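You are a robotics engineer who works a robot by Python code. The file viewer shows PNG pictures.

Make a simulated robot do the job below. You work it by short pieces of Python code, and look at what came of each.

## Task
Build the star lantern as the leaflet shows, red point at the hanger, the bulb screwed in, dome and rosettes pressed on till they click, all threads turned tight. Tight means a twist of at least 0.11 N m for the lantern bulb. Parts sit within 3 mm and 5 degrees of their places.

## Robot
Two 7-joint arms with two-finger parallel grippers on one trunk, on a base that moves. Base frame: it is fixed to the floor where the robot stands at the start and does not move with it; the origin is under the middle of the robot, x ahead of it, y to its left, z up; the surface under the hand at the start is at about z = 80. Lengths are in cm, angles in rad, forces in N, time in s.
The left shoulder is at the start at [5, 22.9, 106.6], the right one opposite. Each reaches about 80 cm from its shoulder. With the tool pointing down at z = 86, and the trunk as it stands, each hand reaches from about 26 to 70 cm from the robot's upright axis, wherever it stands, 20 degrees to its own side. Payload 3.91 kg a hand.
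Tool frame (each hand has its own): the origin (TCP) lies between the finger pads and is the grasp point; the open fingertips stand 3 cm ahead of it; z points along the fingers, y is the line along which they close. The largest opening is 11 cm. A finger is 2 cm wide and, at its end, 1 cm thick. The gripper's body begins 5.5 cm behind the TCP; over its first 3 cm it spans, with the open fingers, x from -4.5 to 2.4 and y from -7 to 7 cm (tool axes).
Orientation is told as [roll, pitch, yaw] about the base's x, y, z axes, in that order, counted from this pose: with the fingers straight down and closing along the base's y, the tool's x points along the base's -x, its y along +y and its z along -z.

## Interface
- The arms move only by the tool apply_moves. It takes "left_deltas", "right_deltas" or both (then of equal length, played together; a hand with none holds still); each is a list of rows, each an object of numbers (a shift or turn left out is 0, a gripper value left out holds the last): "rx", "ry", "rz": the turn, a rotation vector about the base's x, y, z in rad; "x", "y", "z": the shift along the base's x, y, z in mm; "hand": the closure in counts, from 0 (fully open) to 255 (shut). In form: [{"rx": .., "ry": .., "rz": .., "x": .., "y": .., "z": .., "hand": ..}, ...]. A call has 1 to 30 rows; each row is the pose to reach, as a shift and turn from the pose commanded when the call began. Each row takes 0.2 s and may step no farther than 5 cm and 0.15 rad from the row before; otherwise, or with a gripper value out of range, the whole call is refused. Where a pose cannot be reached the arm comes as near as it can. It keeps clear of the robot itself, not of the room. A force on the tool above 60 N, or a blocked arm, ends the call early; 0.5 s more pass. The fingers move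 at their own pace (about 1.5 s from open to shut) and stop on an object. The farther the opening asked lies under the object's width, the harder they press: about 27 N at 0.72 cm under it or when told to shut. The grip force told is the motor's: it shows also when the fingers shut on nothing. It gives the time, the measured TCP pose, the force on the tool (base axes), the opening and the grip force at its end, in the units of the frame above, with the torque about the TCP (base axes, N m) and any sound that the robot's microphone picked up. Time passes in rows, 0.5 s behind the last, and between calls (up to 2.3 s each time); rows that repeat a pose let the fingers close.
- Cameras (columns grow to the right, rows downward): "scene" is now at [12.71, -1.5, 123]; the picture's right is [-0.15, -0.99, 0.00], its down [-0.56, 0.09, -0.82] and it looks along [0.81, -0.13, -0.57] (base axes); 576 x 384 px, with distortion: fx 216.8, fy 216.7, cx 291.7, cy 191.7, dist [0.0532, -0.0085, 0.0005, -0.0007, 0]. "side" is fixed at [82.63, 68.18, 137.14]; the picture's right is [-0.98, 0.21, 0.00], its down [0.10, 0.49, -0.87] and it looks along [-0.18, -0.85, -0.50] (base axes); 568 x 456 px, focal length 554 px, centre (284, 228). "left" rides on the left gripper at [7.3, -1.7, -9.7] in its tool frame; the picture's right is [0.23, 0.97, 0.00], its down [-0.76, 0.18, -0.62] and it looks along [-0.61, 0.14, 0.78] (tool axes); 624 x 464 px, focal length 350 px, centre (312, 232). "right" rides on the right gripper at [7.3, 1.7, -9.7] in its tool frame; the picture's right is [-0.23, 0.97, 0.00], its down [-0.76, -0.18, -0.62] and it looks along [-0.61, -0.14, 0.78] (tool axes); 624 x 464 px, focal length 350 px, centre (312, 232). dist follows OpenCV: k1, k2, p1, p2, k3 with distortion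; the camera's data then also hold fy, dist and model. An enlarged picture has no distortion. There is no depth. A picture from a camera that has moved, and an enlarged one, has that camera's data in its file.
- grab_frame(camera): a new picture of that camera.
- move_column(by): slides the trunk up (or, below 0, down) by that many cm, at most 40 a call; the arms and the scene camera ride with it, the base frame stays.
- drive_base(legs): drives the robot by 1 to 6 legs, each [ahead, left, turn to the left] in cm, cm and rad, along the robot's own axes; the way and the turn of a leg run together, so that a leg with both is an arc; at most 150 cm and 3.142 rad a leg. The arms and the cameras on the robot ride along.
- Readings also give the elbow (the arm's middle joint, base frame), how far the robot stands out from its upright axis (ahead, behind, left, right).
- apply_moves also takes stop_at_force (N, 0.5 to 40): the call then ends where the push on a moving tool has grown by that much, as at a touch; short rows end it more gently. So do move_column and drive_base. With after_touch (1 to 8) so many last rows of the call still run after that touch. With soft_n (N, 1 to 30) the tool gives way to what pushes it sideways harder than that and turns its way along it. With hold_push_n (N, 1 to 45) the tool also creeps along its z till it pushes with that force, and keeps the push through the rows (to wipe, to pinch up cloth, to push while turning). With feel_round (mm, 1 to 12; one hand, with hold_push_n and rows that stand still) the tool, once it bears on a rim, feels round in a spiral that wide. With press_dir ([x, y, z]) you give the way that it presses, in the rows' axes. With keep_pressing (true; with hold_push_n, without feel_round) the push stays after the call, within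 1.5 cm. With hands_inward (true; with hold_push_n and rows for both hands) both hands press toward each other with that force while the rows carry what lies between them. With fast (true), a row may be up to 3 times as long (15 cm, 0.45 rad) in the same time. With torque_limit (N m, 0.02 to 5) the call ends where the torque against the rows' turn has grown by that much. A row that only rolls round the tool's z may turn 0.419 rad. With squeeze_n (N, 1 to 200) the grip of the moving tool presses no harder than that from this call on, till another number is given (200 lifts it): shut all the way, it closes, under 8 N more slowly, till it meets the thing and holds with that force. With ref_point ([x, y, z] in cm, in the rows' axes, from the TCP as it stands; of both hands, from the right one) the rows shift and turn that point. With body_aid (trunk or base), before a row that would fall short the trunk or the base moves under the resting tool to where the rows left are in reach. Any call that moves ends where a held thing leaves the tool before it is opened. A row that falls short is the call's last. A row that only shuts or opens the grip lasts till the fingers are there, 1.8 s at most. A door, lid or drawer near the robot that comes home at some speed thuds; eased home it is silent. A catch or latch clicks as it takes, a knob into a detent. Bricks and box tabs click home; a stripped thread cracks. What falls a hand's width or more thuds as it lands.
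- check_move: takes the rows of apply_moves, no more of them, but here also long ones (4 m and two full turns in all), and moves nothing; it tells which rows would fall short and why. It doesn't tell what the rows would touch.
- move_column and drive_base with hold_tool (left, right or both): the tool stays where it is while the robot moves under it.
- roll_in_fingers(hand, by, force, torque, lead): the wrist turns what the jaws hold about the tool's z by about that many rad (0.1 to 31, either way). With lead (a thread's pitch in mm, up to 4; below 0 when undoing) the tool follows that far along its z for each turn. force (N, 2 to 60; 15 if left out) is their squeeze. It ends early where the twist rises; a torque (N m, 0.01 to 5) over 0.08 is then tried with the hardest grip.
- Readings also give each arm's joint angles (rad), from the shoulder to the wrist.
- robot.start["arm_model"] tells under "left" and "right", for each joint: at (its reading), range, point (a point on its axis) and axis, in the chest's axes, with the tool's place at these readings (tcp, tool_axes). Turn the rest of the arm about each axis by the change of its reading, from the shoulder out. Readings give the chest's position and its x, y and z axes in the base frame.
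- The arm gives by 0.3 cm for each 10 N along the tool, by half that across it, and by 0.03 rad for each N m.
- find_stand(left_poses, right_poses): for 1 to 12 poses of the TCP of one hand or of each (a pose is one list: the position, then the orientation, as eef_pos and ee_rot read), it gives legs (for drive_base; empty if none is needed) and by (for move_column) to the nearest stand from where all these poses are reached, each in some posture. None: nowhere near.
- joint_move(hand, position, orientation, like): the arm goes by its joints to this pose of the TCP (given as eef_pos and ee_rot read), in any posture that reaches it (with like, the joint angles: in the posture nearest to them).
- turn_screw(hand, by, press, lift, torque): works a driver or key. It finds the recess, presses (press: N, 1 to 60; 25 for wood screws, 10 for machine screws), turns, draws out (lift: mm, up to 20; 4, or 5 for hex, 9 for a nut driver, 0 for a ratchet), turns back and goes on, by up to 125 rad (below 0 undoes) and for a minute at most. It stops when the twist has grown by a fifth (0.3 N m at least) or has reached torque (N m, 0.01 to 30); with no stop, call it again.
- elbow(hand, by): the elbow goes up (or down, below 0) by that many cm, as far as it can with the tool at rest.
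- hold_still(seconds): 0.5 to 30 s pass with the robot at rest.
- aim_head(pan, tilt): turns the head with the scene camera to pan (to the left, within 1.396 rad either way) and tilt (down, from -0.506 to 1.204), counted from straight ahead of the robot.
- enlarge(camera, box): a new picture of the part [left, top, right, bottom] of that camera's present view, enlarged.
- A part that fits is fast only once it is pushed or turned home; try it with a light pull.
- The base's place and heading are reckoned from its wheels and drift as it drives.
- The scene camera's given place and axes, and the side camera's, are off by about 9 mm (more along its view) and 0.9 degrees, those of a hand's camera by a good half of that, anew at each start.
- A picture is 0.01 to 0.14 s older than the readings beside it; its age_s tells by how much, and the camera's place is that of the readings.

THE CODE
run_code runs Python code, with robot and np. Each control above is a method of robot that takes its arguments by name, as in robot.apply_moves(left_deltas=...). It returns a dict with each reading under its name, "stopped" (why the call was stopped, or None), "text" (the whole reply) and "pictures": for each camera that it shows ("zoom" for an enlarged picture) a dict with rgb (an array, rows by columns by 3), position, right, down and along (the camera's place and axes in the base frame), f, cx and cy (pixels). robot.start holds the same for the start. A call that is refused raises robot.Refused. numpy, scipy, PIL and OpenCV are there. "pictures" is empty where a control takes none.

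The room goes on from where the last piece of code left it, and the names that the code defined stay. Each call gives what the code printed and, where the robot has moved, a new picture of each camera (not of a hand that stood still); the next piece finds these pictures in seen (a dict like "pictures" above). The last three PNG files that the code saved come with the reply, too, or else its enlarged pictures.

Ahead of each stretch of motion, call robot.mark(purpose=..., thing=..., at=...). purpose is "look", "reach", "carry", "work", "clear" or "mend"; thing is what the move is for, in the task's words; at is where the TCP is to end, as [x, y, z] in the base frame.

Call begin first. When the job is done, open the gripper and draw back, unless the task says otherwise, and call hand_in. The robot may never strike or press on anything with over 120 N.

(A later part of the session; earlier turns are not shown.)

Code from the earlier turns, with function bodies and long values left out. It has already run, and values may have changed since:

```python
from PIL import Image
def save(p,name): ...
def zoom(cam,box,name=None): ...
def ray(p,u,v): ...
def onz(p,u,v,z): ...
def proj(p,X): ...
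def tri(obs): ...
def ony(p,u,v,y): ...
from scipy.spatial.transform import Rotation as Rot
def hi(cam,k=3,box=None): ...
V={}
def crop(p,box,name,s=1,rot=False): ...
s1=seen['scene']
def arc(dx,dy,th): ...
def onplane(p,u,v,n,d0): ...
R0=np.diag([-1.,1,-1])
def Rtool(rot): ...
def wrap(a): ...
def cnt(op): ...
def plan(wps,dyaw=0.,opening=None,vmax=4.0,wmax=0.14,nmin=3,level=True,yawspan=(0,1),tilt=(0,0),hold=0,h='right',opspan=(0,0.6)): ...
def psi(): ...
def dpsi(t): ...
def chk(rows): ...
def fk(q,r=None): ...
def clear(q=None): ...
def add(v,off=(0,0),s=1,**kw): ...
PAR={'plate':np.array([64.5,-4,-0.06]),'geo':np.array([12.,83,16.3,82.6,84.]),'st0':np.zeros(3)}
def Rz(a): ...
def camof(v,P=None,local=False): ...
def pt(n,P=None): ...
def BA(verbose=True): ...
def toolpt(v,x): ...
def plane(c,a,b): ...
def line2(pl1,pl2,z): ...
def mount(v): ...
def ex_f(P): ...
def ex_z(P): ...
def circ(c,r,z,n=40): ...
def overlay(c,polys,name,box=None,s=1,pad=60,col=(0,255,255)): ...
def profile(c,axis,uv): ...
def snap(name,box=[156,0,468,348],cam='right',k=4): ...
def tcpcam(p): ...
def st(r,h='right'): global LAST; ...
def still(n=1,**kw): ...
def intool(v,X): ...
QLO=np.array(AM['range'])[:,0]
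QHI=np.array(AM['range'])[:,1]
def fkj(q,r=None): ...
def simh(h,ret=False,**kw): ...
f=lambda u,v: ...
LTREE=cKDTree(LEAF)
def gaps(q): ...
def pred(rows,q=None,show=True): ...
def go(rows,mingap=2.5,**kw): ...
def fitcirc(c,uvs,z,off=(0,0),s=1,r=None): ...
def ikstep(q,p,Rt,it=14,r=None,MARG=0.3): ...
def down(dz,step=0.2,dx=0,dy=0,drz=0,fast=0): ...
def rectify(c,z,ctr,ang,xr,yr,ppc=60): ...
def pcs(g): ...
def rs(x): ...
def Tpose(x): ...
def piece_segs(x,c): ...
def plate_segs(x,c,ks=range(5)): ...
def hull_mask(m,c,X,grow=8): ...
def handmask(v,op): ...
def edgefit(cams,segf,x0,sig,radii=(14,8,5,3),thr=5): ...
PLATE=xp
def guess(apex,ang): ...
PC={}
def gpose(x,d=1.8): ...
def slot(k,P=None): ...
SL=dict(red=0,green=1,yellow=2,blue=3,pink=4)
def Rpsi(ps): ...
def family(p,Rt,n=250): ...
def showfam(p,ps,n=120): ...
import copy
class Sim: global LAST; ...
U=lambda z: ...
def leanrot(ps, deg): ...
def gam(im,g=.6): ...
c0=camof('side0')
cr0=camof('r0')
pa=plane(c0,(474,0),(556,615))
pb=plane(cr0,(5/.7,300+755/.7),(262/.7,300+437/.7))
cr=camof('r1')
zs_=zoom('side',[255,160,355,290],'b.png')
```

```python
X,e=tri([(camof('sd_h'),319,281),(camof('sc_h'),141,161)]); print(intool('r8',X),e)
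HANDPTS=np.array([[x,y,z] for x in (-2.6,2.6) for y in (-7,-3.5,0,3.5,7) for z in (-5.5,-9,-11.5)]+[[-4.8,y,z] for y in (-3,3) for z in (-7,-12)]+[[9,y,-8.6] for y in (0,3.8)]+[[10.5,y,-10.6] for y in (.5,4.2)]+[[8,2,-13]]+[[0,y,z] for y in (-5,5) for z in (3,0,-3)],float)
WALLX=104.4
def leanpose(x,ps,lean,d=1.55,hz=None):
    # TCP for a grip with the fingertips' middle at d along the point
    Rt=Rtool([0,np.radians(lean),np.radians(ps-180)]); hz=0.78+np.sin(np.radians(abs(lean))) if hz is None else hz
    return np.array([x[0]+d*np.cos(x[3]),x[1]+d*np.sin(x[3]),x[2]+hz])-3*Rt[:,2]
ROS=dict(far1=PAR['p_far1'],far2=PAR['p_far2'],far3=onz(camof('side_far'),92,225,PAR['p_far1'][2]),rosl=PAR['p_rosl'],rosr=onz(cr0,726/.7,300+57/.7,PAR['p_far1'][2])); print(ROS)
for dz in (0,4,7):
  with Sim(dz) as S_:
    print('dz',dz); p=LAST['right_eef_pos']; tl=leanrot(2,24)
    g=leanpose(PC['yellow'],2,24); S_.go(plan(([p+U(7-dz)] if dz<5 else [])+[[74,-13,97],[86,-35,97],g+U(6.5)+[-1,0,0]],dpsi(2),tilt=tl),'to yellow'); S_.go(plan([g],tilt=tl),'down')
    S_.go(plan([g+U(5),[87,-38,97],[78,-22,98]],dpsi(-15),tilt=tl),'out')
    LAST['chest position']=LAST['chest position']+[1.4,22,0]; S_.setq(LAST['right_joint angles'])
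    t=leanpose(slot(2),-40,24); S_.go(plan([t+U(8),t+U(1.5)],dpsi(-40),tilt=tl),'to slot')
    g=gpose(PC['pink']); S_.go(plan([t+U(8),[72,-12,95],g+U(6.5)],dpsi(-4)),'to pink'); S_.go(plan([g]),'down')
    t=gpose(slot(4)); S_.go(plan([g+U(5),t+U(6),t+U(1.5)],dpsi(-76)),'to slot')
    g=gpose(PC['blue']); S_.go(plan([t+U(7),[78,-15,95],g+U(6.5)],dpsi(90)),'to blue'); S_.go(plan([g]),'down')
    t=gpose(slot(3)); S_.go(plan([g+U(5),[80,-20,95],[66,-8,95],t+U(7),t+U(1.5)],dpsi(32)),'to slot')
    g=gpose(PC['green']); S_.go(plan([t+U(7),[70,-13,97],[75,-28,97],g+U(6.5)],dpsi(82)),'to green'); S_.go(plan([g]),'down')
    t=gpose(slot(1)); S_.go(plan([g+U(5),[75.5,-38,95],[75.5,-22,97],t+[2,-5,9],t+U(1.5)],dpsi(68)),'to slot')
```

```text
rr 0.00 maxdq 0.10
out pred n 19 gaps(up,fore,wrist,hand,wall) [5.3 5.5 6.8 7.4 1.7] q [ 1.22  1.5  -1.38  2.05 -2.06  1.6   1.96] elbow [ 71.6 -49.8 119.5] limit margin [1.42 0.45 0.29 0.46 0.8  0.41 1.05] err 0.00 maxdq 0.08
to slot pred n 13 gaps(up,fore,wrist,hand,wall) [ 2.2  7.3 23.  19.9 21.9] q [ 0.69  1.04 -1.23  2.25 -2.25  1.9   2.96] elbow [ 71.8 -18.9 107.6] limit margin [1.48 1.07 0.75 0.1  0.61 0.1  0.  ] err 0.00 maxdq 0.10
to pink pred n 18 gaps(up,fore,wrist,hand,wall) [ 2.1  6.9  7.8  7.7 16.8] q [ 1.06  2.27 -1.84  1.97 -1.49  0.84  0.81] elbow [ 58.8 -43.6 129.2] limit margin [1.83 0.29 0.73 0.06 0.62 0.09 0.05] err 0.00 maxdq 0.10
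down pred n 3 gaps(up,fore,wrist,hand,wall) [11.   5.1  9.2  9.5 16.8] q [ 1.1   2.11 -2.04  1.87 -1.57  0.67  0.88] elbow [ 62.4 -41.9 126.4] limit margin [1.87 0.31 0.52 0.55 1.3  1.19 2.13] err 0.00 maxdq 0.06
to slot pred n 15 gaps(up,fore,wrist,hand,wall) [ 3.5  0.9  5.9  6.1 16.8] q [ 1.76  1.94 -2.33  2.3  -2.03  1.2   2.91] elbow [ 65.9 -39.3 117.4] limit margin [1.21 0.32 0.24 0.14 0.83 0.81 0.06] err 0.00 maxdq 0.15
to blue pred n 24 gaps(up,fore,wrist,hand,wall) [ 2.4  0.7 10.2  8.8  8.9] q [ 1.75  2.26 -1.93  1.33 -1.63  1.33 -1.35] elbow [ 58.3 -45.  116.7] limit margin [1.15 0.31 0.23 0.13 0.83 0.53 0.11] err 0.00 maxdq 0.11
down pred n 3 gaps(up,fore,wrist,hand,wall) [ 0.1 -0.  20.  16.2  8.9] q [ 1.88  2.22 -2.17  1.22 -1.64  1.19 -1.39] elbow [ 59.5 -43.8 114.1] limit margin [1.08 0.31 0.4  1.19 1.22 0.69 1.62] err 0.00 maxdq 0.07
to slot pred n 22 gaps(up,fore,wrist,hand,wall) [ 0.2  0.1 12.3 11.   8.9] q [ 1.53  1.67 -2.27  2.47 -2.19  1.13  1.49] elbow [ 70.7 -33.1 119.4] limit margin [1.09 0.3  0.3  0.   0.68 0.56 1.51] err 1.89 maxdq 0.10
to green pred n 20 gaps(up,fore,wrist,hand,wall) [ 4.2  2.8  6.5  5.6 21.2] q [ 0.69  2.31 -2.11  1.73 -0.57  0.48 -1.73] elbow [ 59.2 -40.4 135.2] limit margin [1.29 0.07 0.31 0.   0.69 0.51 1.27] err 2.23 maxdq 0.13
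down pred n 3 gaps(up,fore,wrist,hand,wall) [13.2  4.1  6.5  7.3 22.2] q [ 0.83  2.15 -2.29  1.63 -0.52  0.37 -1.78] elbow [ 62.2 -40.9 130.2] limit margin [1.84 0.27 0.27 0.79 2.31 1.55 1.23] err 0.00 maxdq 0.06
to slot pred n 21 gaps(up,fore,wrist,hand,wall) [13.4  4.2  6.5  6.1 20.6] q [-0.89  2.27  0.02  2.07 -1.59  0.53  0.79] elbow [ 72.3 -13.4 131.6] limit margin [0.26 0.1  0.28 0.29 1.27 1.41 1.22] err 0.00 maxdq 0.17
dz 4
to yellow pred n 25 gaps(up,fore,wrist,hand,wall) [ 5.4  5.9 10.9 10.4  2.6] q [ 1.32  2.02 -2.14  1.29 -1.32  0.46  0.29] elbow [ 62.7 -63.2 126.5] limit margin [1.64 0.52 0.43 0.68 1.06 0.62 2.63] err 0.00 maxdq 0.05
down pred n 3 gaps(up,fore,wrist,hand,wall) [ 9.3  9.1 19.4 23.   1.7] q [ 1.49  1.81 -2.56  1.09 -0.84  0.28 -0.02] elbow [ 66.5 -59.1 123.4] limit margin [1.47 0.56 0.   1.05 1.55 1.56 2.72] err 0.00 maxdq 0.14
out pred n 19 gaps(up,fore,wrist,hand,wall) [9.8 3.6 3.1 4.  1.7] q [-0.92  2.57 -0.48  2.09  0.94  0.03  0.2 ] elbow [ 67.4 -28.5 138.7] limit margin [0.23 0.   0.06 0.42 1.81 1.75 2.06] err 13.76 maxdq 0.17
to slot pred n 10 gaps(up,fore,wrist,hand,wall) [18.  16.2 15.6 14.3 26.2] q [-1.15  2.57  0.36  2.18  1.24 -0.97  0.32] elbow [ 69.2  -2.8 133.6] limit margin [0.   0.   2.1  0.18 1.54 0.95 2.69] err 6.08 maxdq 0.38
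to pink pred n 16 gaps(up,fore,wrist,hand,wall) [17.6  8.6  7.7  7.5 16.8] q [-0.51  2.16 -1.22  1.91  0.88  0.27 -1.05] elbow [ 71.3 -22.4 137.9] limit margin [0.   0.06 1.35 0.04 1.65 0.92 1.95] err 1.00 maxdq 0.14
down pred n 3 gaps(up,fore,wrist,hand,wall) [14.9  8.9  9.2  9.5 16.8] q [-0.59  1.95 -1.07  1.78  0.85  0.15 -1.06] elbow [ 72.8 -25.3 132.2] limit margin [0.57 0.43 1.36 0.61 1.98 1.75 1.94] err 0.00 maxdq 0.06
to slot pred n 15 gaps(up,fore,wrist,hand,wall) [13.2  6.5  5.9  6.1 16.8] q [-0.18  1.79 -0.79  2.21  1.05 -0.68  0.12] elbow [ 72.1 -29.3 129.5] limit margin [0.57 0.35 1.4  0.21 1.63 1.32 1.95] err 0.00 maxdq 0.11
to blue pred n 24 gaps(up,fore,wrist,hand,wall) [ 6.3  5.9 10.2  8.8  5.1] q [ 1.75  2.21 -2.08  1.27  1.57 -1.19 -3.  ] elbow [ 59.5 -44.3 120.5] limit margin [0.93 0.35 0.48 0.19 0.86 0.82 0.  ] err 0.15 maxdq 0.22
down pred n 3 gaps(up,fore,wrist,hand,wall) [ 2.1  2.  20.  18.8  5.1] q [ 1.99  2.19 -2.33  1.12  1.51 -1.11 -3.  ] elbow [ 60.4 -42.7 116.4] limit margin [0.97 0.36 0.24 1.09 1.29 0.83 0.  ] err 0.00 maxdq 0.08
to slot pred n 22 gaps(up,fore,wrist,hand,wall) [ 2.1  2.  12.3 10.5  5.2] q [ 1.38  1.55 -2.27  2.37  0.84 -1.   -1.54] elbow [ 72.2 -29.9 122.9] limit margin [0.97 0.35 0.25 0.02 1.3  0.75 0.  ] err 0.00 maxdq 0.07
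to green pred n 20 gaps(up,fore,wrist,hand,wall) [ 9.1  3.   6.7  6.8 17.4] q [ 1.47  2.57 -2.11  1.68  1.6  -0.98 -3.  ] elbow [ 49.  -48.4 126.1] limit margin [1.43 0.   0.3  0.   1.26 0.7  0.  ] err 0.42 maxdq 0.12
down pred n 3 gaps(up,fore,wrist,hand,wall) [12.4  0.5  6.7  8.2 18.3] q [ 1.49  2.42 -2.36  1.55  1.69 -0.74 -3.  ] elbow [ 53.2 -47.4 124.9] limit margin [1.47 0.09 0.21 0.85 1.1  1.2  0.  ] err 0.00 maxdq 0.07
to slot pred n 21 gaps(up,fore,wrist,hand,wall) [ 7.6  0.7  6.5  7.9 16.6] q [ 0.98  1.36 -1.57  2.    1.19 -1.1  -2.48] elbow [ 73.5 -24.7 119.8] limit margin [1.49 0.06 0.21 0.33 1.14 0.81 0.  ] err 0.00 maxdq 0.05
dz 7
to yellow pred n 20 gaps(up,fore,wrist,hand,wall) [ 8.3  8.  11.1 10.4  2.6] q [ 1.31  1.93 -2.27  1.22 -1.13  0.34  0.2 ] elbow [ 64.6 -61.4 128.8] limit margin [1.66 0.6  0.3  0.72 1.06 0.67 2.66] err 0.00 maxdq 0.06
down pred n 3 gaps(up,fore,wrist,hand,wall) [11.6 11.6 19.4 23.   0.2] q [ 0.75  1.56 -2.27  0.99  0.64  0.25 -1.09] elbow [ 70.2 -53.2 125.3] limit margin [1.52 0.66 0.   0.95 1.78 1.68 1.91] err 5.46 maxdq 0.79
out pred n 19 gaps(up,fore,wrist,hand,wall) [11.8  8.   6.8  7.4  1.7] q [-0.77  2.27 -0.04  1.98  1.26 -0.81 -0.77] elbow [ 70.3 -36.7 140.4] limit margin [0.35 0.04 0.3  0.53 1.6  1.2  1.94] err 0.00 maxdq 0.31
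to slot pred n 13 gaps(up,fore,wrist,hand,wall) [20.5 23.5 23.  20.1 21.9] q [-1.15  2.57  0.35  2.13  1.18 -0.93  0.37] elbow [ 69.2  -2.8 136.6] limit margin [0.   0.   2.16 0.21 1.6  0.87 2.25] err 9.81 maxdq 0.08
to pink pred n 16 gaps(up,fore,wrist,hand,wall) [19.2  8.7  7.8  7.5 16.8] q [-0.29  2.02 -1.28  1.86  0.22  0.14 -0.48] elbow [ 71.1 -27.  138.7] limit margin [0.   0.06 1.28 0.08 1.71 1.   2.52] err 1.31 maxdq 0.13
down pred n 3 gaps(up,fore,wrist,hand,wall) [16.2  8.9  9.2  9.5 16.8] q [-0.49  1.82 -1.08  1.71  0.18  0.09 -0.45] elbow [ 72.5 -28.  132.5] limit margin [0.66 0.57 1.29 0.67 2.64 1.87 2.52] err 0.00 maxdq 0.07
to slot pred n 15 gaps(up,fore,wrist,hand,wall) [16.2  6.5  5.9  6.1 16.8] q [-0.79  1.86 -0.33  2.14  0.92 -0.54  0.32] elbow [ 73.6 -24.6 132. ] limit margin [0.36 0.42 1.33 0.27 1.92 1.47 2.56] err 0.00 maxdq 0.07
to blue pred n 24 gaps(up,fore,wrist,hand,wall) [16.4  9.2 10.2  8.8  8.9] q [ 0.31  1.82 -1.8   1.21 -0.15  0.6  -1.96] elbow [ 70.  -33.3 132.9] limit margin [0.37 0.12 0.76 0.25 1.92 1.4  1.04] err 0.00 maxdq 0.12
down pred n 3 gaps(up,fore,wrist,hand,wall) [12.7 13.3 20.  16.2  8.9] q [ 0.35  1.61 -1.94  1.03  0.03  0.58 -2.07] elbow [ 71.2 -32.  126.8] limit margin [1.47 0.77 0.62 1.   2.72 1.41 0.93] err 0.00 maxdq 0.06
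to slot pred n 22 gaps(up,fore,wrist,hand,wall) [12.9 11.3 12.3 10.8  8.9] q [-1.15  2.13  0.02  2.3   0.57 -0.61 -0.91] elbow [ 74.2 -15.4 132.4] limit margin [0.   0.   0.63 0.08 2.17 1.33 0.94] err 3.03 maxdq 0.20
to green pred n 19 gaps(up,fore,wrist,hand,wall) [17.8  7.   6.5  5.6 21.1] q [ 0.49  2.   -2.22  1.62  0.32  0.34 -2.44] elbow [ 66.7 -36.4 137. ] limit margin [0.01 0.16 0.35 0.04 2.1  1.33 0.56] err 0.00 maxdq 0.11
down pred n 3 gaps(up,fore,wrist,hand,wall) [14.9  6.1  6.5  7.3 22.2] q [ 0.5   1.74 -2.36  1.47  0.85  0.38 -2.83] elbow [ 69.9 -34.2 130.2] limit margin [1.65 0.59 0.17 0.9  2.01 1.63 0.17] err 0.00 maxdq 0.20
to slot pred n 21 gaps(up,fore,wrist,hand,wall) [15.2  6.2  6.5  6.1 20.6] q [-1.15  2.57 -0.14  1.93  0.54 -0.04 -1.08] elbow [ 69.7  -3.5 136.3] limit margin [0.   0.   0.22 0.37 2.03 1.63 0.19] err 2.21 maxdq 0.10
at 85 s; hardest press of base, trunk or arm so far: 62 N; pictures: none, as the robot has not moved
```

```python
print(intool('r8',X),ROS)
DOME=np.array([94.4,-11.4]); BULBZ=87.0
def selfmotion(p,Rt,seeds):
    out=[]
    for s in seeds:
        q=ikstep(s,p,Rt,it=120,MARG=0); pc,Rc,J,_=fkj(q)
        if np.linalg.norm(pc-p)>.03 or np.abs(Rc-Rt).max()>.005: continue
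        if any(np.abs(q-o).max()<.12 for o in out): continue
        out.append(q)
        for sg in (1,-1):
            qq=q.copy(); n0=sg*np.linalg.svd(J)[2][-1]
            for i in range(60):
                n=np.linalg.svd(fkj(qq)[2])[2][-1]; n*=np.sign(n@n0); n0=n
                qq=ikstep(qq+.15*n,p,Rt,MARG=0)
                if np.minimum(qq-QLO,QHI-qq).min()<.02: break
                out.append(qq)
    return out
HELD=np.zeros((0,3))
FPTS=np.array([[x,y,3] for x in(-1,1) for y in (-4.5,-2.5,2.5,4.5)],float)
def floorgap(q):
    p,Rt,_,_=fkj(q); H=p+np.vstack([FPTS,HELD])@Rt.T
    top=np.where(np.linalg.norm(H[:,:2]-PLATE[:2],axis=1)<18,84.4,83.0)
    top=np.where(np.linalg.norm(H[:,:2]-PLATE[:2],axis=1)<3.2,BULBZ,top)
    if DOME is not None: top=np.where(np.linalg.norm(H[:,:2]-DOME,axis=1)<5,87.7,top)
    g=(H[:,2]-top).min()
    return g,LTREE.query(H)[0].min()
def jplan(p,ps,lean=0,then=None,top=3,tilt=None,wd=0.6):
    tilt=(0,np.radians(lean)) if tilt is None else tilt
    p=np.array(p,float); rot=[float(tilt[0]),float(tilt[1]),float(wrap(np.radians(ps-180)))]; Rt=Rtool(rot); q0=np.array(LAST['right_joint angles'],float)
    rng=np.random.default_rng(1)
    seeds=[q0]+[np.array([a,b,c,1.5,-1.4,.9,d]) for a,b,c in ((1.5,.8,-2),(.7,2,-1.7),(-.4,2.1,-.3)) for d in (-2,0,2)]
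    res=[]
    for q in selfmotion(p,Rt,seeds):
        m=np.minimum(q-QLO,QHI-q).min()
        if m<.2 or q[5]<.3: continue
        Q=np.linspace(q0,q,16); G=np.array([gaps(x) for x in Q]).min(0); F=np.array([floorgap(x) for x in Q]).min(0); Ge=gaps(q); qe=q
        if then is not None:
            for s in (.33,.66,1): qe=ikstep(qe,p+(np.array(then)-p)*s,Rt)
            Ge=np.minimum(Ge,gaps(qe)); m=min(m,np.minimum(qe-QLO,QHI-qe).min())
        sc=min(G[:4].min(),7)+min(Ge[:2].min(),9)+4*min(F[0],1.5)+2*min(G[4],3)+10*min(m,.4)+5*min(qe[5],.5)-wd*np.linalg.norm(q-q0)
        res.append((sc,q,G,F,Ge,m,qe))
    res.sort(key=lambda o:-o[0])
    for o in res[:top]: print(' %.1f'%o[0],o[1].round(2),'path gaps',o[2].round(1),'floor',o[3].round(1),'end',o[4].round(1),'m %.2f'%o[5],'q6e %.2f'%o[6][5])
    q=res[0][1]; T=np.array([fkj(x)[0] for x in np.linspace(q0,q,7)]); print('   tcp path',T.round(0).tolist())
    return dict(position=p.tolist(),orientation=rot,like=q.tolist()),res[0]
def heldpts(lean,tipside):
    # outline of a point in the tool frame; tipside=+1: tip toward the camera
    x=[0,0,0,0 if tipside>0 else np.pi]; Rt=Rtool([0,np.radians(lean),-np.pi]); p=leanpose(x,0,lean)
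    return (np.array([[-1.6,0,0],[0,2.5,0],[0,-2.5,0],[3,0,0],[6,1.6,0],[6,-1.6,0],[8.5,0,0],[11.2,0,0]])@Rz(x[3]).T-p)@Rt
with Sim(7) as S_:
    for n,ps,lean,side in (('green',82,0,1),('blue',90,0,-1),('yellow',2,24,-1),('pink',-4,0,1)):
        HELD=np.zeros((0,3)); g=leanpose(PC[n],ps,lean); tl=(0,np.radians(lean)); print('==',n)
        j,b=jplan(g+U(7),ps,lean,then=g,top=1); S_.setq(b[1]); S_.go(plan([g],tilt=tl)); S_.go(plan([g+U(8)],tilt=tl))
        HELD=heldpts(lean,side); s=slot(SL[n]); ps=np.degrees(s[3])+(0 if side>0 else 180); t=leanpose(s,ps,lean)
        j,b=jplan(t+U(7),ps,lean,then=t,top=1); S_.setq(b[1]); S_.go(plan([t],tilt=tl)); S_.go(plan([t+U(7)],tilt=tl))
HELD=np.zeros((0,3))
```

```text
[  9.914   1.513 -11.075] {'far1': array([ 97.496, -23.737,  81.975]), 'far2': array([ 96.467, -35.016,  81.978]), 'far3': array([ 95.983, -45.156,  81.975]), 'rosl': array([62.26 , 17.567, 81.978]), 'rosr': array([ 43.869, -40.502,  81.975])}
== green
 28.7 [ 1.14  2.05 -2.01  1.99 -1.75  0.74 -0.34] path gaps [ 8.3  6.6  6.4  6.5 20.8] floor [3.1 7. ] end [14.3  5.4  6.4  6.8 22.2] m 0.33 q6e 0.52
   tcp path [[66.0, -5.0, 94.0], [70.0, -11.0, 92.0], [73.0, -18.0, 91.0], [75.0, -26.0, 90.0], [76.0, -33.0, 90.0], [75.0, -40.0, 90.0], [73.0, -46.0, 91.0]]
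 pred n 4 gaps(up,fore,wrist,hand,wall) [14.3  5.4  6.4  7.  22.2] q [ 1.15  1.83 -2.24  1.83 -1.82  0.52 -0.22] elbow [ 66.6 -59.  129.1] limit margin [1.81 0.53 0.33 0.53 1.05 1.28 2.66] err 0.00 maxdq 0.04
 pred n 4 gaps(up,fore,wrist,hand,wall) [14.5  5.4  6.4  6.3 22.2] q [ 1.14  2.08 -1.98  2.01 -1.73  0.77 -0.36] elbow [ 61.8 -63.5 132.4] limit margin [1.81 0.49 0.35 0.5  1.05 1.23 2.64] err 0.00 maxdq 0.05
 24.3 [ 1.26  0.73 -1.6   1.29 -1.73  1.28  0.51] path gaps [ 7.2  6.9  6.5  6.3 18. ] floor [0.7 8.7] end [ 4.   5.  22.6 23.3 30.6] m 0.73 q6e 1.15
   tcp path [[73.0, -46.0, 92.0], [77.0, -40.0, 90.0], [79.0, -32.0, 89.0], [79.0, -24.0, 89.0], [77.0, -15.0, 89.0], [74.0, -7.0, 90.0], [68.0, 1.0, 92.0]]
 pred n 4 gaps(up,fore,wrist,hand,wall) [ 4.   5.  22.6 23.3 30.6] q [ 1.14  0.65 -1.62  1.12 -1.76  1.15  0.45] elbow [ 67.9 -26.3 116.7] limit margin [1.72 1.05 0.94 1.09 1.11 0.74 2.49] err 0.00 maxdq 0.04
 pred n 4 gaps(up,fore,wrist,hand,wall) [ 4.2  5.2 22.6 23.3 30.6] q [ 1.26  0.73 -1.6   1.29 -1.73  1.28  0.51] elbow [ 69.7 -27.6 120. ] limit margin [1.71 1.05 0.94 1.1  1.11 0.73 2.49] err 0.00 maxdq 0.04
== blue
 33.5 [ 1.3   1.72 -1.96  1.45 -1.43  0.92 -0.79] path gaps [ 7.2  8.4 17.  16.3  9. ] floor [ 3.  17.6] end [11.8 12.9 20.  16.1  9. ] m 0.43 q6e 0.68
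   tcp path [[68.0, 1.0, 92.0], [74.0, -5.0, 91.0], [79.0, -11.0, 91.0], [83.0, -18.0, 90.0], [85.0, -25.0, 90.0], [87.0, -33.0, 90.0], [87.0, -40.0, 91.0]]
 pred n 4 gaps(up,fore,wrist,hand,wall) [11.8 12.9 20.  16.1  9. ] q [ 1.19  1.53 -2.13  1.28 -1.22  0.69 -0.88] elbow [ 70.9 -51.5 125.5] limit margin [1.68 0.86 0.44 1.08 1.44 1.1  2.13] err 0.00 maxdq 0.05
 pred n 4 gaps(up,fore,wrist,hand,wall) [11.9 13.  20.  16.2  9. ] q [ 1.32  1.74 -1.95  1.47 -1.45  0.96 -0.78] elbow [ 68.4 -56.6 127.7] limit margin [1.64 0.83 0.45 1.05 1.42 1.05 2.14] err 0.00 maxdq 0.06
 25.7 [ 1.49  0.92 -2.02  1.86 -1.78  1.1   1.56] path gaps [11.4  6.8  9.4 10.5  9. ] floor [0.9 9.8] end [ 8.9  4.3 12.4 10.7 34.4] m 0.51 q6e 0.96
   tcp path [[87.0, -40.0, 92.0], [84.0, -33.0, 91.0], [80.0, -26.0, 90.0], [76.0, -20.0, 90.0], [71.0, -15.0, 91.0], [66.0, -11.0, 91.0], [60.0, -9.0, 92.0]]
 pred n 4 gaps(up,fore,wrist,hand,wall) [ 8.9  4.3 12.4 10.7 34.4] q [ 1.35  0.83 -2.06  1.71 -1.86  0.96  1.57] elbow [ 71.1 -30.2 121.7] limit margin [1.49 1.23 0.51 0.66 1.01 0.92 1.43] err 0.00 maxdq 0.03
 pred n 4 gaps(up,fore,wrist,hand,wall) [ 9.1  4.5 12.4 10.7 34.4] q [ 1.49  0.92 -2.02  1.86 -1.78  1.1   1.56] elbow [ 72.2 -32.2 125.1] limit margin [1.48 1.24 0.51 0.65 1.01 0.91 1.43] err 0.00 maxdq 0.03
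== yellow
 21.9 [ 1.45  1.96 -2.28  1.19 -1.27  0.43  0.24] path gaps [11.5  6.8  9.8 10.4  1.3] floor [ 0.8 15.8] end [10.6 11.1 20.2 25.2 -1.4] m 0.00 q6e 0.29
   tcp path [[60.0, -9.0, 92.0], [68.0, -12.0, 90.0], [76.0, -17.0, 89.0], [83.0, -25.0, 88.0], [89.0, -35.0, 88.0], [93.0, -46.0, 89.0], [95.0, -60.0, 91.0]]
 pred n 4 gaps(up,fore,wrist,hand,wall) [11.6 11.3 20.2 23.   0.6] q [ 0.74  1.56 -2.27  0.99  0.64  0.25 -1.09] elbow [ 70.2 -53.2 125.3] limit margin [1.44 0.62 0.   0.95 1.62 1.59 1.91] err 4.03 maxdq 0.78
 pred n 4 gaps(up,fore,wrist,hand,wall) [11.9 12.4 20.2 23.2  1.7] q [ 0.49  1.82 -1.82  1.22 -0.07  0.23 -0.53] elbow [ 68.2 -56.2 132.5] limit margin [1.64 0.74 0.31 0.97 2.29 1.77 1.96] err 0.00 maxdq 0.23
 -30.7 [ 1.21  0.48 -1.6   1.38 -2.01  1.71  2.75] path gaps [ 3.5  3.2 11.   6.   1.7] floor [-10.2   5.2] end [ 1.2  2.7 24.4 19.8 42.1] m 0.25 q6e 1.59
   tcp path [[95.0, -60.0, 92.0], [86.0, -45.0, 83.0], [77.0, -33.0, 79.0], [69.0, -24.0, 79.0], [64.0, -16.0, 81.0], [62.0, -9.0, 85.0], [60.0, -0.0, 92.0]]
 pred n 4 gaps(up,fore,wrist,hand,wall) [ 0.7  2.2 24.4 19.8 42.1] q [ 1.06  0.41 -1.55  1.2  -2.14  1.61  2.7 ] elbow [ 62.9 -21.7 113.2] limit margin [1.78 0.81 0.99 1.15 0.72 0.29 0.26] err 0.00 maxdq 0.04
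 pred n 4 gaps(up,fore,wrist,hand,wall) [ 0.8  2.3 24.4 19.8 42.1] q [ 1.18  0.48 -1.55  1.38 -2.05  1.73  2.74] elbow [ 65.1 -21.9 116.8] limit margin [1.79 0.82 1.02 1.14 0.72 0.27 0.26] err 0.00 maxdq 0.04
== pink
 29.3 [ 1.42  1.63 -2.04  1.85 -1.75  0.98  1.46] path gaps [ 3.8  5.5  8.8 10.5 17.1] floor [ 1.6 11. ] end [11.6  8.3  9.   9.2 17.1] m 0.41 q6e 0.73
   tcp path [[60.0, -0.0, 92.0], [66.0, -4.0, 92.0], [71.0, -8.0, 91.0], [74.0, -14.0, 91.0], [76.0, -19.0, 91.0], [77.0, -25.0, 91.0], [76.0, -30.0, 91.0]]
 pred n 4 gaps(up,fore,wrist,hand,wall) [11.6  8.3  9.   9.2 17.1] q [ 1.3   1.46 -2.15  1.69 -1.75  0.73  1.5 ] elbow [ 71.7 -49.3 125.2] limit margin [1.55 0.94 0.41 0.67 1.1  1.04 1.5 ] err 0.00 maxdq 0.05
 pred n 4 gaps(up,fore,wrist,hand,wall) [11.7  8.3  9.   9.4 17.1] q [ 1.44  1.65 -2.02  1.87 -1.75  1.01  1.45] elbow [ 69.7 -54.4 126.8] limit margin [1.53 0.91 0.42 0.64 1.1  0.99 1.5 ] err 0.00 maxdq 0.05
Traceback (most recent call last):
  File "code47", line 56, in <module>
    j,b=jplan(t+U(7),ps,lean,then=t,top=1); S_.setq(b[1]); S_.go(plan([t],tilt=tl)); S_.go(plan([t+U(7)],tilt=tl))
        ~~~~~^^^^^^^^^^^^^^^^^^^^^^^^^^^^^
  File "code47", line 45, in jplan
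    q=res[0][1]; T=np.array([fkj(x)[0] for x in np.linspace(q0,q,7)]); print('   tcp path',T.round(0).tolist())
      ~~~^^^
IndexError: list index out of range
at 85 s; hardest press of base, trunk or arm so far: 62 N; pictures: none, as the robot has not moved
```

```python
HELD=np.zeros((0,3))
HANDPTS[HANDPTS[:,0]==10.5]=[[10.1,.8,-11],[9.6,4.2,-11]]
def fam(p,ps,lean,ming=3.5):
    Rt=Rtool([0,np.radians(lean),np.radians(ps-180)])
    seeds=[np.array([a,b,c,1.5,-1.4,.9,d]) for a,b,c in ((1.5,.8,-2),(.7,2,-1.7),(-.4,2.1,-.3)) for d in (-2.7,0,2.7)]
    F=[q for q in selfmotion(np.array(p),Rt,seeds) if gaps(q)[:2].min()>ming and q[5]>0 and q[2]<1.5]; F.sort(key=lambda q:(round(q[6]/6),q[0])); last=None
    print('pose',np.round(p,1),ps,lean)
    for q in F:
        if last is None or np.abs(q-last).max()>.22: print('  ',q.round(2),fkj(q)[3][3].round(0),gaps(q).round(1)); last=q
for dz in (7,2):
  with Sim(dz):
    print('dz',dz)
    fam(leanpose(PC['yellow'],2,23),2,23); fam(leanpose(slot(2),-40,23),-40,23)
    fam(leanpose(PC['yellow'],182,-14),182,-14)
```

```text
dz 7
pose [ 94.6 -59.8  83.9] 2 23
   [-1.12  1.53 -0.31  0.97  0.29  0.25 -0.82] [ 70. -54. 125.] [11.4 11.9 21.3 23.2  2.1]
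   [-0.84  1.55 -0.63  0.97  0.4   0.26 -0.9 ] [ 70. -54. 125.] [11.4 12.1 21.3 23.2  2.1]
   [-0.53  1.55 -0.95  0.97  0.45  0.26 -0.93] [ 70. -54. 125.] [11.4 12.1 21.3 23.2  2.1]
   [-0.22  1.56 -1.28  0.97  0.47  0.26 -0.95] [ 70. -54. 125.] [11.5 12.2 21.3 23.2  2.1]
   [ 0.09  1.56 -1.6   0.97  0.5   0.26 -0.96] [ 70. -53. 125.] [11.5 12.2 21.3 23.2  2.1]
   [ 0.4   1.56 -1.92  0.97  0.52  0.27 -0.98] [ 70. -53. 125.] [11.5 12.2 21.3 23.2  2.1]
   [ 0.72  1.55 -2.24  0.97  0.55  0.27 -1.  ] [ 70. -53. 125.] [11.5 12.3 21.3 23.2  2.1]
   [ 1.02  1.55 -2.57  0.97  0.59  0.27 -1.03] [ 70. -53. 125.] [11.5 12.3 21.3 23.2  2.1]
pose [59.7 -0.1 85.2] -40 23
   [ 1.19  0.41 -1.79  1.21 -1.96  1.48  2.75] [ 64. -20. 116.] [ 3.9  5.5 24.2 20.3 42. ]
   [ 1.35  0.35 -2.09  1.21 -1.73  1.32  2.8 ] [ 63. -18. 120.] [ 8.   9.9 24.2 20.3 42. ]
   [ 1.49  0.25 -2.38  1.21 -1.49  1.15  2.8 ] [ 61. -16. 124.] [11.8 13.9 24.2 20.3 42. ]
pose [ 95.1 -59.8  83.9] 182 -14
   [-0.85  1.36 -0.15  0.77 -0.74  0.58  2.98] [ 68. -57. 122.] [ 8.4  9.7 24.3 20.1  3.7]
   [-0.73  1.43 -0.45  0.77 -0.47  0.54  2.86] [ 69. -55. 123.] [ 9.3 10.8 24.3 20.1  3.7]
   [-0.51  1.47 -0.78  0.77 -0.28  0.52  2.78] [ 69. -54. 123.] [ 9.7 11.4 24.3 20.1  3.7]
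   [-0.34  1.48 -1.    0.77 -0.19  0.52  2.74] [ 70. -54. 123.] [ 9.8 11.6 24.3 20.1  3.7]
   [-0.16  1.49 -1.23  0.77 -0.12  0.51  2.7 ] [ 70. -53. 123.] [ 9.9 11.8 24.3 20.1  3.7]
   [ 0.03  1.49 -1.45  0.77 -0.06  0.51  2.67] [ 70. -53. 123.] [10.  11.9 24.3 20.1  3.7]
   [ 0.21  1.49 -1.67  0.77  0.01  0.51  2.64] [ 70. -53. 123.] [10.  12.  24.3 20.1  3.7]
   [ 0.4   1.49 -1.9   0.77  0.07  0.51  2.61] [ 70. -52. 123.] [10.1 12.1 24.3 20.1  3.7]
   [ 0.58  1.48 -2.12  0.77  0.14  0.51  2.57] [ 70. -52. 123.] [10.1 12.2 24.3 20.1  3.7]
   [ 0.75  1.47 -2.34  0.77  0.23  0.52  2.53] [ 71. -52. 123.] [10.2 12.4 24.3 20.1  3.7]
   [ 0.91  1.45 -2.57  0.77  0.35  0.53  2.48] [ 71. -51. 123.] [10.2 12.5 24.3 20.1  3.7]
dz 2
pose [ 94.6 -59.8  83.9] 2 23
   [-1.1   1.83 -0.8   1.13  1.27  0.45 -1.39] [ 72. -48. 124.] [ 9.3 13.  21.3 23.2  2.1]
   [-0.78  1.77 -0.96  1.13  1.04  0.37 -1.29] [ 72. -50. 125.] [ 9.7 12.9 21.3 23.2  2.1]
   [-0.47  1.74 -1.17  1.13  0.83  0.31 -1.17] [ 71. -52. 125.] [ 9.9 12.6 21.3 23.2  2.1]
   [-0.17  1.72 -1.39  1.13  0.62  0.28 -1.04] [ 70. -53. 125.] [ 9.9 12.4 21.3 23.2  2.1]
   [ 0.13  1.72 -1.61  1.13  0.41  0.26 -0.89] [ 70. -54. 125.] [ 9.9 12.1 21.3 23.2  2.1]
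   [ 0.41  1.72 -1.81  1.13  0.18  0.24 -0.72] [ 69. -55. 125.] [ 9.8 11.7 21.3 23.2  2.1]
   [ 0.67  1.74 -2.    1.13 -0.08  0.24 -0.53] [ 69. -56. 125.] [ 9.7 11.3 21.3 23.2  2.1]
   [ 0.91  1.76 -2.16  1.13 -0.35  0.25 -0.33] [ 68. -57. 124.] [ 9.5 10.7 21.3 23.2  2.1]
   [ 1.14  1.8  -2.29  1.13 -0.65  0.28 -0.12] [ 67. -58. 124.] [ 9.  10.  21.3 23.2  2.1]
   [ 1.37  1.86 -2.38  1.13 -0.96  0.34  0.07] [ 66. -60. 123.] [ 8.2  8.8 21.3 23.2  2.1]
   [ 1.62  1.94 -2.42  1.13 -1.27  0.45  0.2 ] [ 64. -62. 121.] [ 6.4  6.7 21.3 23.2  2.1]
pose [59.7 -0.1 85.2] -40 23
   [ 1.42  0.43 -2.    1.34 -1.75  1.44  2.81] [ 65. -19. 117.] [ 4.5  7.2 24.2 20.3 42. ]
   [ 1.58  0.33 -2.29  1.34 -1.53  1.26  2.83] [ 63. -17. 122.] [ 8.5 11.5 24.2 20.3 42. ]
pose [ 95.1 -59.8  83.9] 182 -14
   [-1.08  1.76 -0.7   0.95  0.57  0.54  2.35] [ 72. -49. 123.] [ 8.7 13.  24.3 20.1  3.7]
   [-0.77  1.71 -0.86  0.95  0.33  0.51  2.47] [ 71. -51. 124.] [ 8.9 12.8 24.3 20.1  3.7]
   [-0.44  1.68 -1.09  0.95  0.15  0.5   2.57] [ 71. -52. 124.] [ 8.9 12.5 24.3 20.1  3.7]
   [-0.22  1.67 -1.26  0.95  0.06  0.5   2.62] [ 70. -53. 124.] [ 8.9 12.4 24.3 20.1  3.7]
   [-0.    1.66 -1.44  0.95 -0.03  0.5   2.67] [ 70. -53. 124.] [ 8.8 12.2 24.3 20.1  3.7]
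   [ 0.22  1.66 -1.62  0.95 -0.11  0.5   2.72] [ 70. -54. 123.] [ 8.8 12.  24.3 20.1  3.7]
   [ 0.44  1.67 -1.8   0.95 -0.19  0.5   2.76] [ 70. -54. 123.] [ 8.7 11.8 24.3 20.1  3.7]
   [ 0.66  1.67 -1.98  0.95 -0.28  0.51  2.81] [ 69. -55. 123.] [ 8.6 11.6 24.3 20.1  3.7]
   [ 0.89  1.69 -2.14  0.95 -0.38  0.52  2.86] [ 69. -56. 123.] [ 8.5 11.2 24.3 20.1  3.7]
   [ 1.21  1.72 -2.35  0.95 -0.57  0.54  2.96] [ 68. -57. 122.] [ 8.1 10.5 24.3 20.1  3.7]
at 85 s; hardest press of base, trunk or arm so far: 62 N; pictures: none, as the robot has not moved
```

```python
with Sim(0) as S_:
    p=LAST['right_eef_pos']; tl=leanrot(2,23)
    g=leanpose(PC['yellow'],2,23); rows=plan([p+U(6),[73,-12,97],[85,-35,97],g+U(5.5)+[-1.2,0,0]],dpsi(2),tilt=tl,yawspan=(.06,.9),opening=7.5,opspan=(.3,1)); S_.go(rows,'to yellow'); S_.go(plan([g],tilt=tl),'down')
    LAST['chest position']=LAST['chest position']+[0,0,7]; S_.setq(LAST['right_joint angles'])
    t=leanpose(slot(2),-40,23); S_.go(plan([[86,-35,96],[72,-10,97],t+U(9)],dpsi(-40),tilt=tl),'to slot'); S_.elbow(8); S_.go(plan([t],tilt=tl),'down')
print(np.array([[r.get(k,0) for k in('x','y','z','rx','ry','rz','hand')] for r in rows])[:6]); chk(rows)
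```

```text
to yellow pred n 26 gaps(up,fore,wrist,hand,wall) [ 1.5  3.8 10.3 10.   3.2] q [ 1.42  2.11 -2.03  1.34 -1.47  0.64  0.32] elbow [ 60.5 -64.9 121.9] limit margin [1.55 0.45 0.54 0.61 1.06 0.56 2.41] err 0.00 maxdq 0.05
down pred n 3 gaps(up,fore,wrist,hand,wall) [ 4.9  5.2 19.6 23.2  2.1] q [ 1.58  1.99 -2.3   1.18 -1.38  0.52  0.25] elbow [ 63.1 -62.8 119.1] limit margin [1.39 0.46 0.27 1.14 1.39 1.38 2.69] err 0.00 maxdq 0.09
to slot pred n 22 gaps(up,fore,wrist,hand,wall) [5.5 7.3 8.7 8.2 2.2] q [ 1.25  0.51 -1.59  1.42 -1.98  1.73  2.76] elbow [ 66.  -22.  118.6] limit margin [1.41 0.57 0.28 0.62 0.72 0.28 0.24] err 0.00 maxdq 0.14
elbow -> [ 1.57  0.43 -2.11  1.42 -1.62  1.42  2.83] [ 65.1 -18.9 126.7]
down pred n 4 gaps(up,fore,wrist,hand,wall) [ 6.1  7.8 24.2 20.2 42. ] q [ 1.28  0.39 -1.94  1.21 -1.84  1.4   2.78] elbow [ 63.4 -19.2 118.4] limit margin [1.41 0.79 0.47 1.1  1.02 0.58 0.17] err 0.00 maxdq 0.05
[[  0.      0.      6.266   0.003   0.     -0.      0.   ]
 [  0.      0.     24.541   0.012   0.001  -0.      0.   ]
 [  0.      0.     50.202   0.027   0.002  -0.01    0.   ]
 [  3.296  -2.71   68.41    0.044   0.001  -0.092   0.   ]
 [ 22.905 -19.388  82.545   0.062  -0.001  -0.175   0.   ]
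 [ 50.226 -44.337  92.648   0.08   -0.005  -0.257   0.   ]]
26 rows: every row is in reach
at 85 s; hardest press of base, trunk or arm so far: 62 N; pictures: scene, side
```

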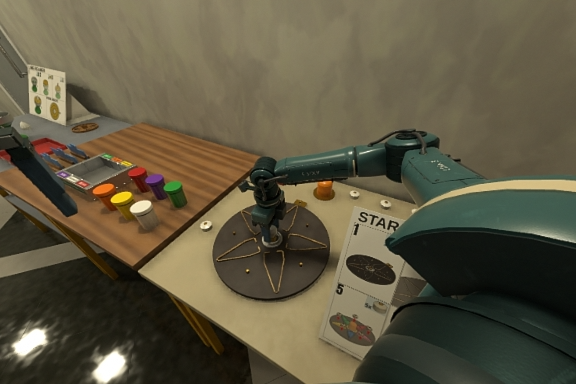

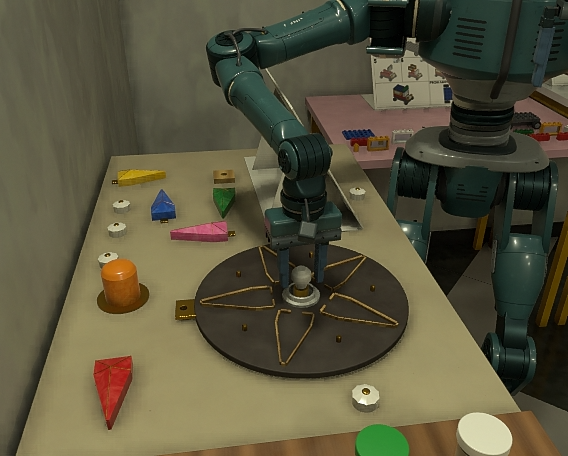

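```python
robot.mark(purpose="reach",thing="yellow point",at=g.round(1).tolist())
r=go(rows,mingap=1.3,squeeze_n=22)
def fitpiece(v,x0,sig=(.5,.5,.06,.06,.002,.002),radii=(30,20,12,8,5,3,3),name='a.png'):
    c=camof(v,local=True); x=edgefit([(c,handmask(v,LAST['right_opening']))],piece_segs,np.array(x0,float),sig,radii=radii)
    if name: overlay(c,piece_segs(x,c),name,s=1)
    return x
snap('y1'); xy=fitpiece('y1',PC['yellow']); print(PC['yellow'])
zb=zoom('side',[90,70,230,200],'b.png')
```

```text
pred n 26 gaps(up,fore,wrist,hand,wall) [ 1.5  3.8 10.3 10.   3.2] q [ 1.42  2.11 -2.03  1.34 -1.47  0.64  0.32] elbow [ 60.5 -64.9 121.9] limit margin [1.55 0.45 0.54 0.61 1.06 0.56 2.41] err 0.00 maxdq 0.05
stopped: None t 91.2
 pos [ 93.394 -59.831  89.513] rot [-0.003  0.401 -3.111] (read [93.67, -59.95, 89.43] [-0.004, 0.402, -3.111] ) F [0.6, -0.2, 0.3] T [0.04, 0.0, -0.03] open 7.47 grip 0.1
 q [1.426, 2.117, -2.018, 1.34, -1.478, 0.648, 0.319] elbow [60.52, -64.91, 121.68] base [19.45, -34.26, 1.113] chest [19.45, -34.23, 120.59]
 > right joints allow a turn about the tool's z of: [4.363, -3.316]
 > hardest press of base, trunk or arm so far: 62 N
 > stops so far: 1
 psi 1.8 gaps [ 7.5  6.7 19.5 24.4  3.1]
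y1 mount [ 7.303  1.707 -9.69 ] [ 0. -0.  0.]
edgefit n 267 med 0.02 inl 0.98 [97.3393, -59.8077, 79.9559, 3.1714, 0.0, 0.0001]
a.png box [996, 445, 1501, 1318] scale 1
[ 97.325 -59.748  79.963   3.175   0.      0.   ]
at 91 s; hardest press of base, trunk or arm so far: 62 N; pictures: scene, right, side, a.png, b.png
```

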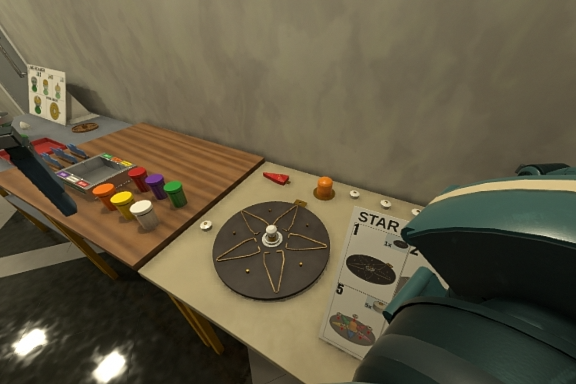

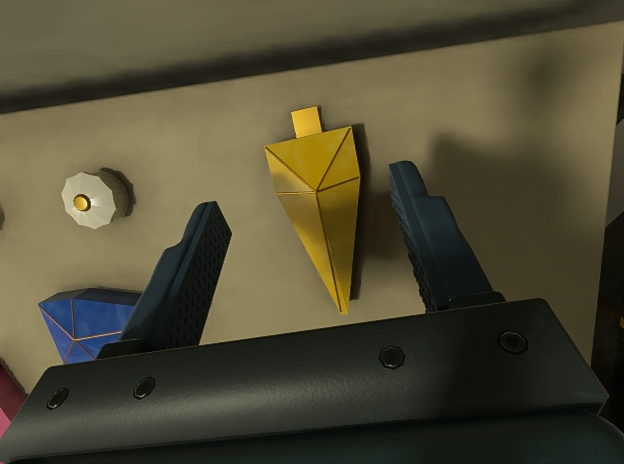

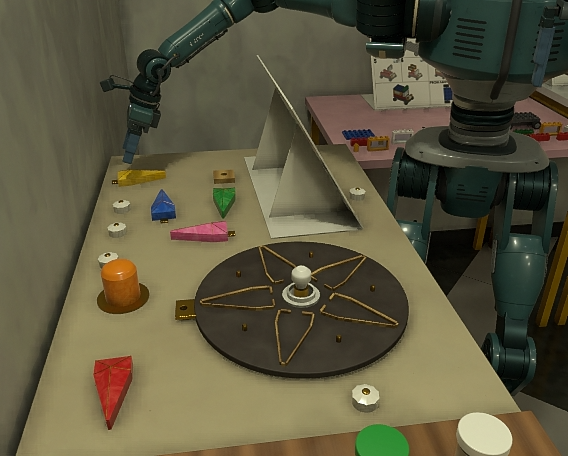

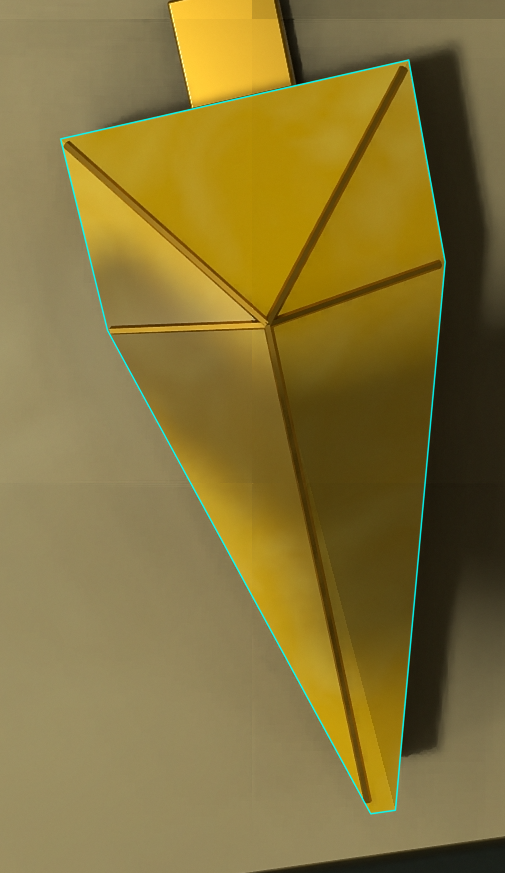

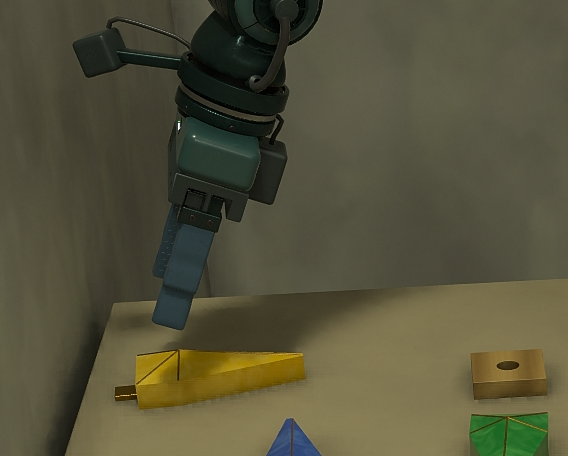

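```python
V['tmp']=dict(zb,cam='side',stand=0); X=ony(camof('tmp'),72,40,-61.5); print('housing',X,'wall',104.4+.068*(X[1]+24))
assert X[0]+1.3<101.2
g=leanpose(xy,np.degrees(xy[3])-180,23)
r=go(plan([g+U(2.5),g],dpsi(np.degrees(xy[3])-180),tilt=tl,vmax=2))
assert r['stopped'] is None and np.linalg.norm(LAST['right_eef_pos']-g)<.3
r=go(still(1,hand=255),squeeze_n=22)
snap('y2'); xy2=fitpiece('y2',xy); print(g)
```

```text
housing [ 98.112 -61.5   103.817] wall 101.85000000000001
pred n 6 gaps(up,fore,wrist,hand,wall) [ 4.8  5.2 19.6 23.4  1.9] q [ 1.59  1.99 -2.3   1.17 -1.36  0.52  0.24] elbow [ 63.1 -62.7 119. ] limit margin [1.38 0.45 0.26 1.13 1.39 1.36 2.69] err 0.00 maxdq 0.04
stopped: None t 92.7
 pos [ 94.642 -59.955  83.682] rot [ 0.003  0.405 -3.109] (read [94.84, -59.98, 83.78] [0.003, 0.406, -3.11] ) F [-0.9, 0.7, 0.3] T [-0.02, -0.01, -0.01] open 7.47 grip 0.1
 q [1.58, 1.988, -2.307, 1.166, -1.36, 0.511, 0.243] elbow [63.31, -62.56, 119.16] base [19.45, -34.26, 1.113] chest [19.46, -34.23, 120.59]
 > right joints allow a turn about the tool's z of: [4.189, -3.142]
 > hardest press of base, trunk or arm so far: 62 N
 > stops so far: 1
 psi 1.9 gaps [ 4.9  5.3 21.5 23.3  1.9]
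pred n 1 gaps(up,fore,wrist,hand,wall) [ 5.   5.4 21.5 23.3  1.9] q [ 1.57  1.98 -2.31  1.17 -1.34  0.5   0.24] elbow [ 63.4 -62.6 119.3] limit margin [1.39 0.58 0.26 1.13 1.51 1.5  2.76] err 0.00 maxdq 0.01
stopped: None t 93.9
 pos [ 94.544 -59.779  83.794] rot [ 0.002  0.405 -3.11 ] (read [94.8, -59.88, 83.71] [0.005, 0.407, -3.109] ) F [0.5, -1.1, -0.1] T [0.02, -0.01, 0.0] open 4.9 grip 19.9
 q [1.576, 1.988, -2.306, 1.169, -1.361, 0.51, 0.248] elbow [63.31, -62.56, 119.16] base [19.45, -34.26, 1.113] chest [19.45, -34.23, 120.59]
 > left_mean force: [0.2, 0.3, 0.02]
 > right_mean force: [-0.09, 0.02, -0.14]
 > right joints allow a turn about the tool's z of: [4.189, -3.142]
 > hardest press of base, trunk or arm so far: 62 N
 > stops so far: 1
 psi 1.8 gaps [ 4.9  5.3 21.4 23.3  2. ]
y2 mount [ 7.303  1.707 -9.689] [-0. -0.  0.]
edgefit n 217 med 0.01 inl 0.99 [97.2639, -59.6782, 79.9162, 3.1771, 0.0001, 0.0001]
a.png box [887, 554, 1526, 1642] scale 1
[ 94.618 -59.889  83.888]
at 94 s; hardest press of base, trunk or arm so far: 62 N; pictures: scene, right, side, a.png
```

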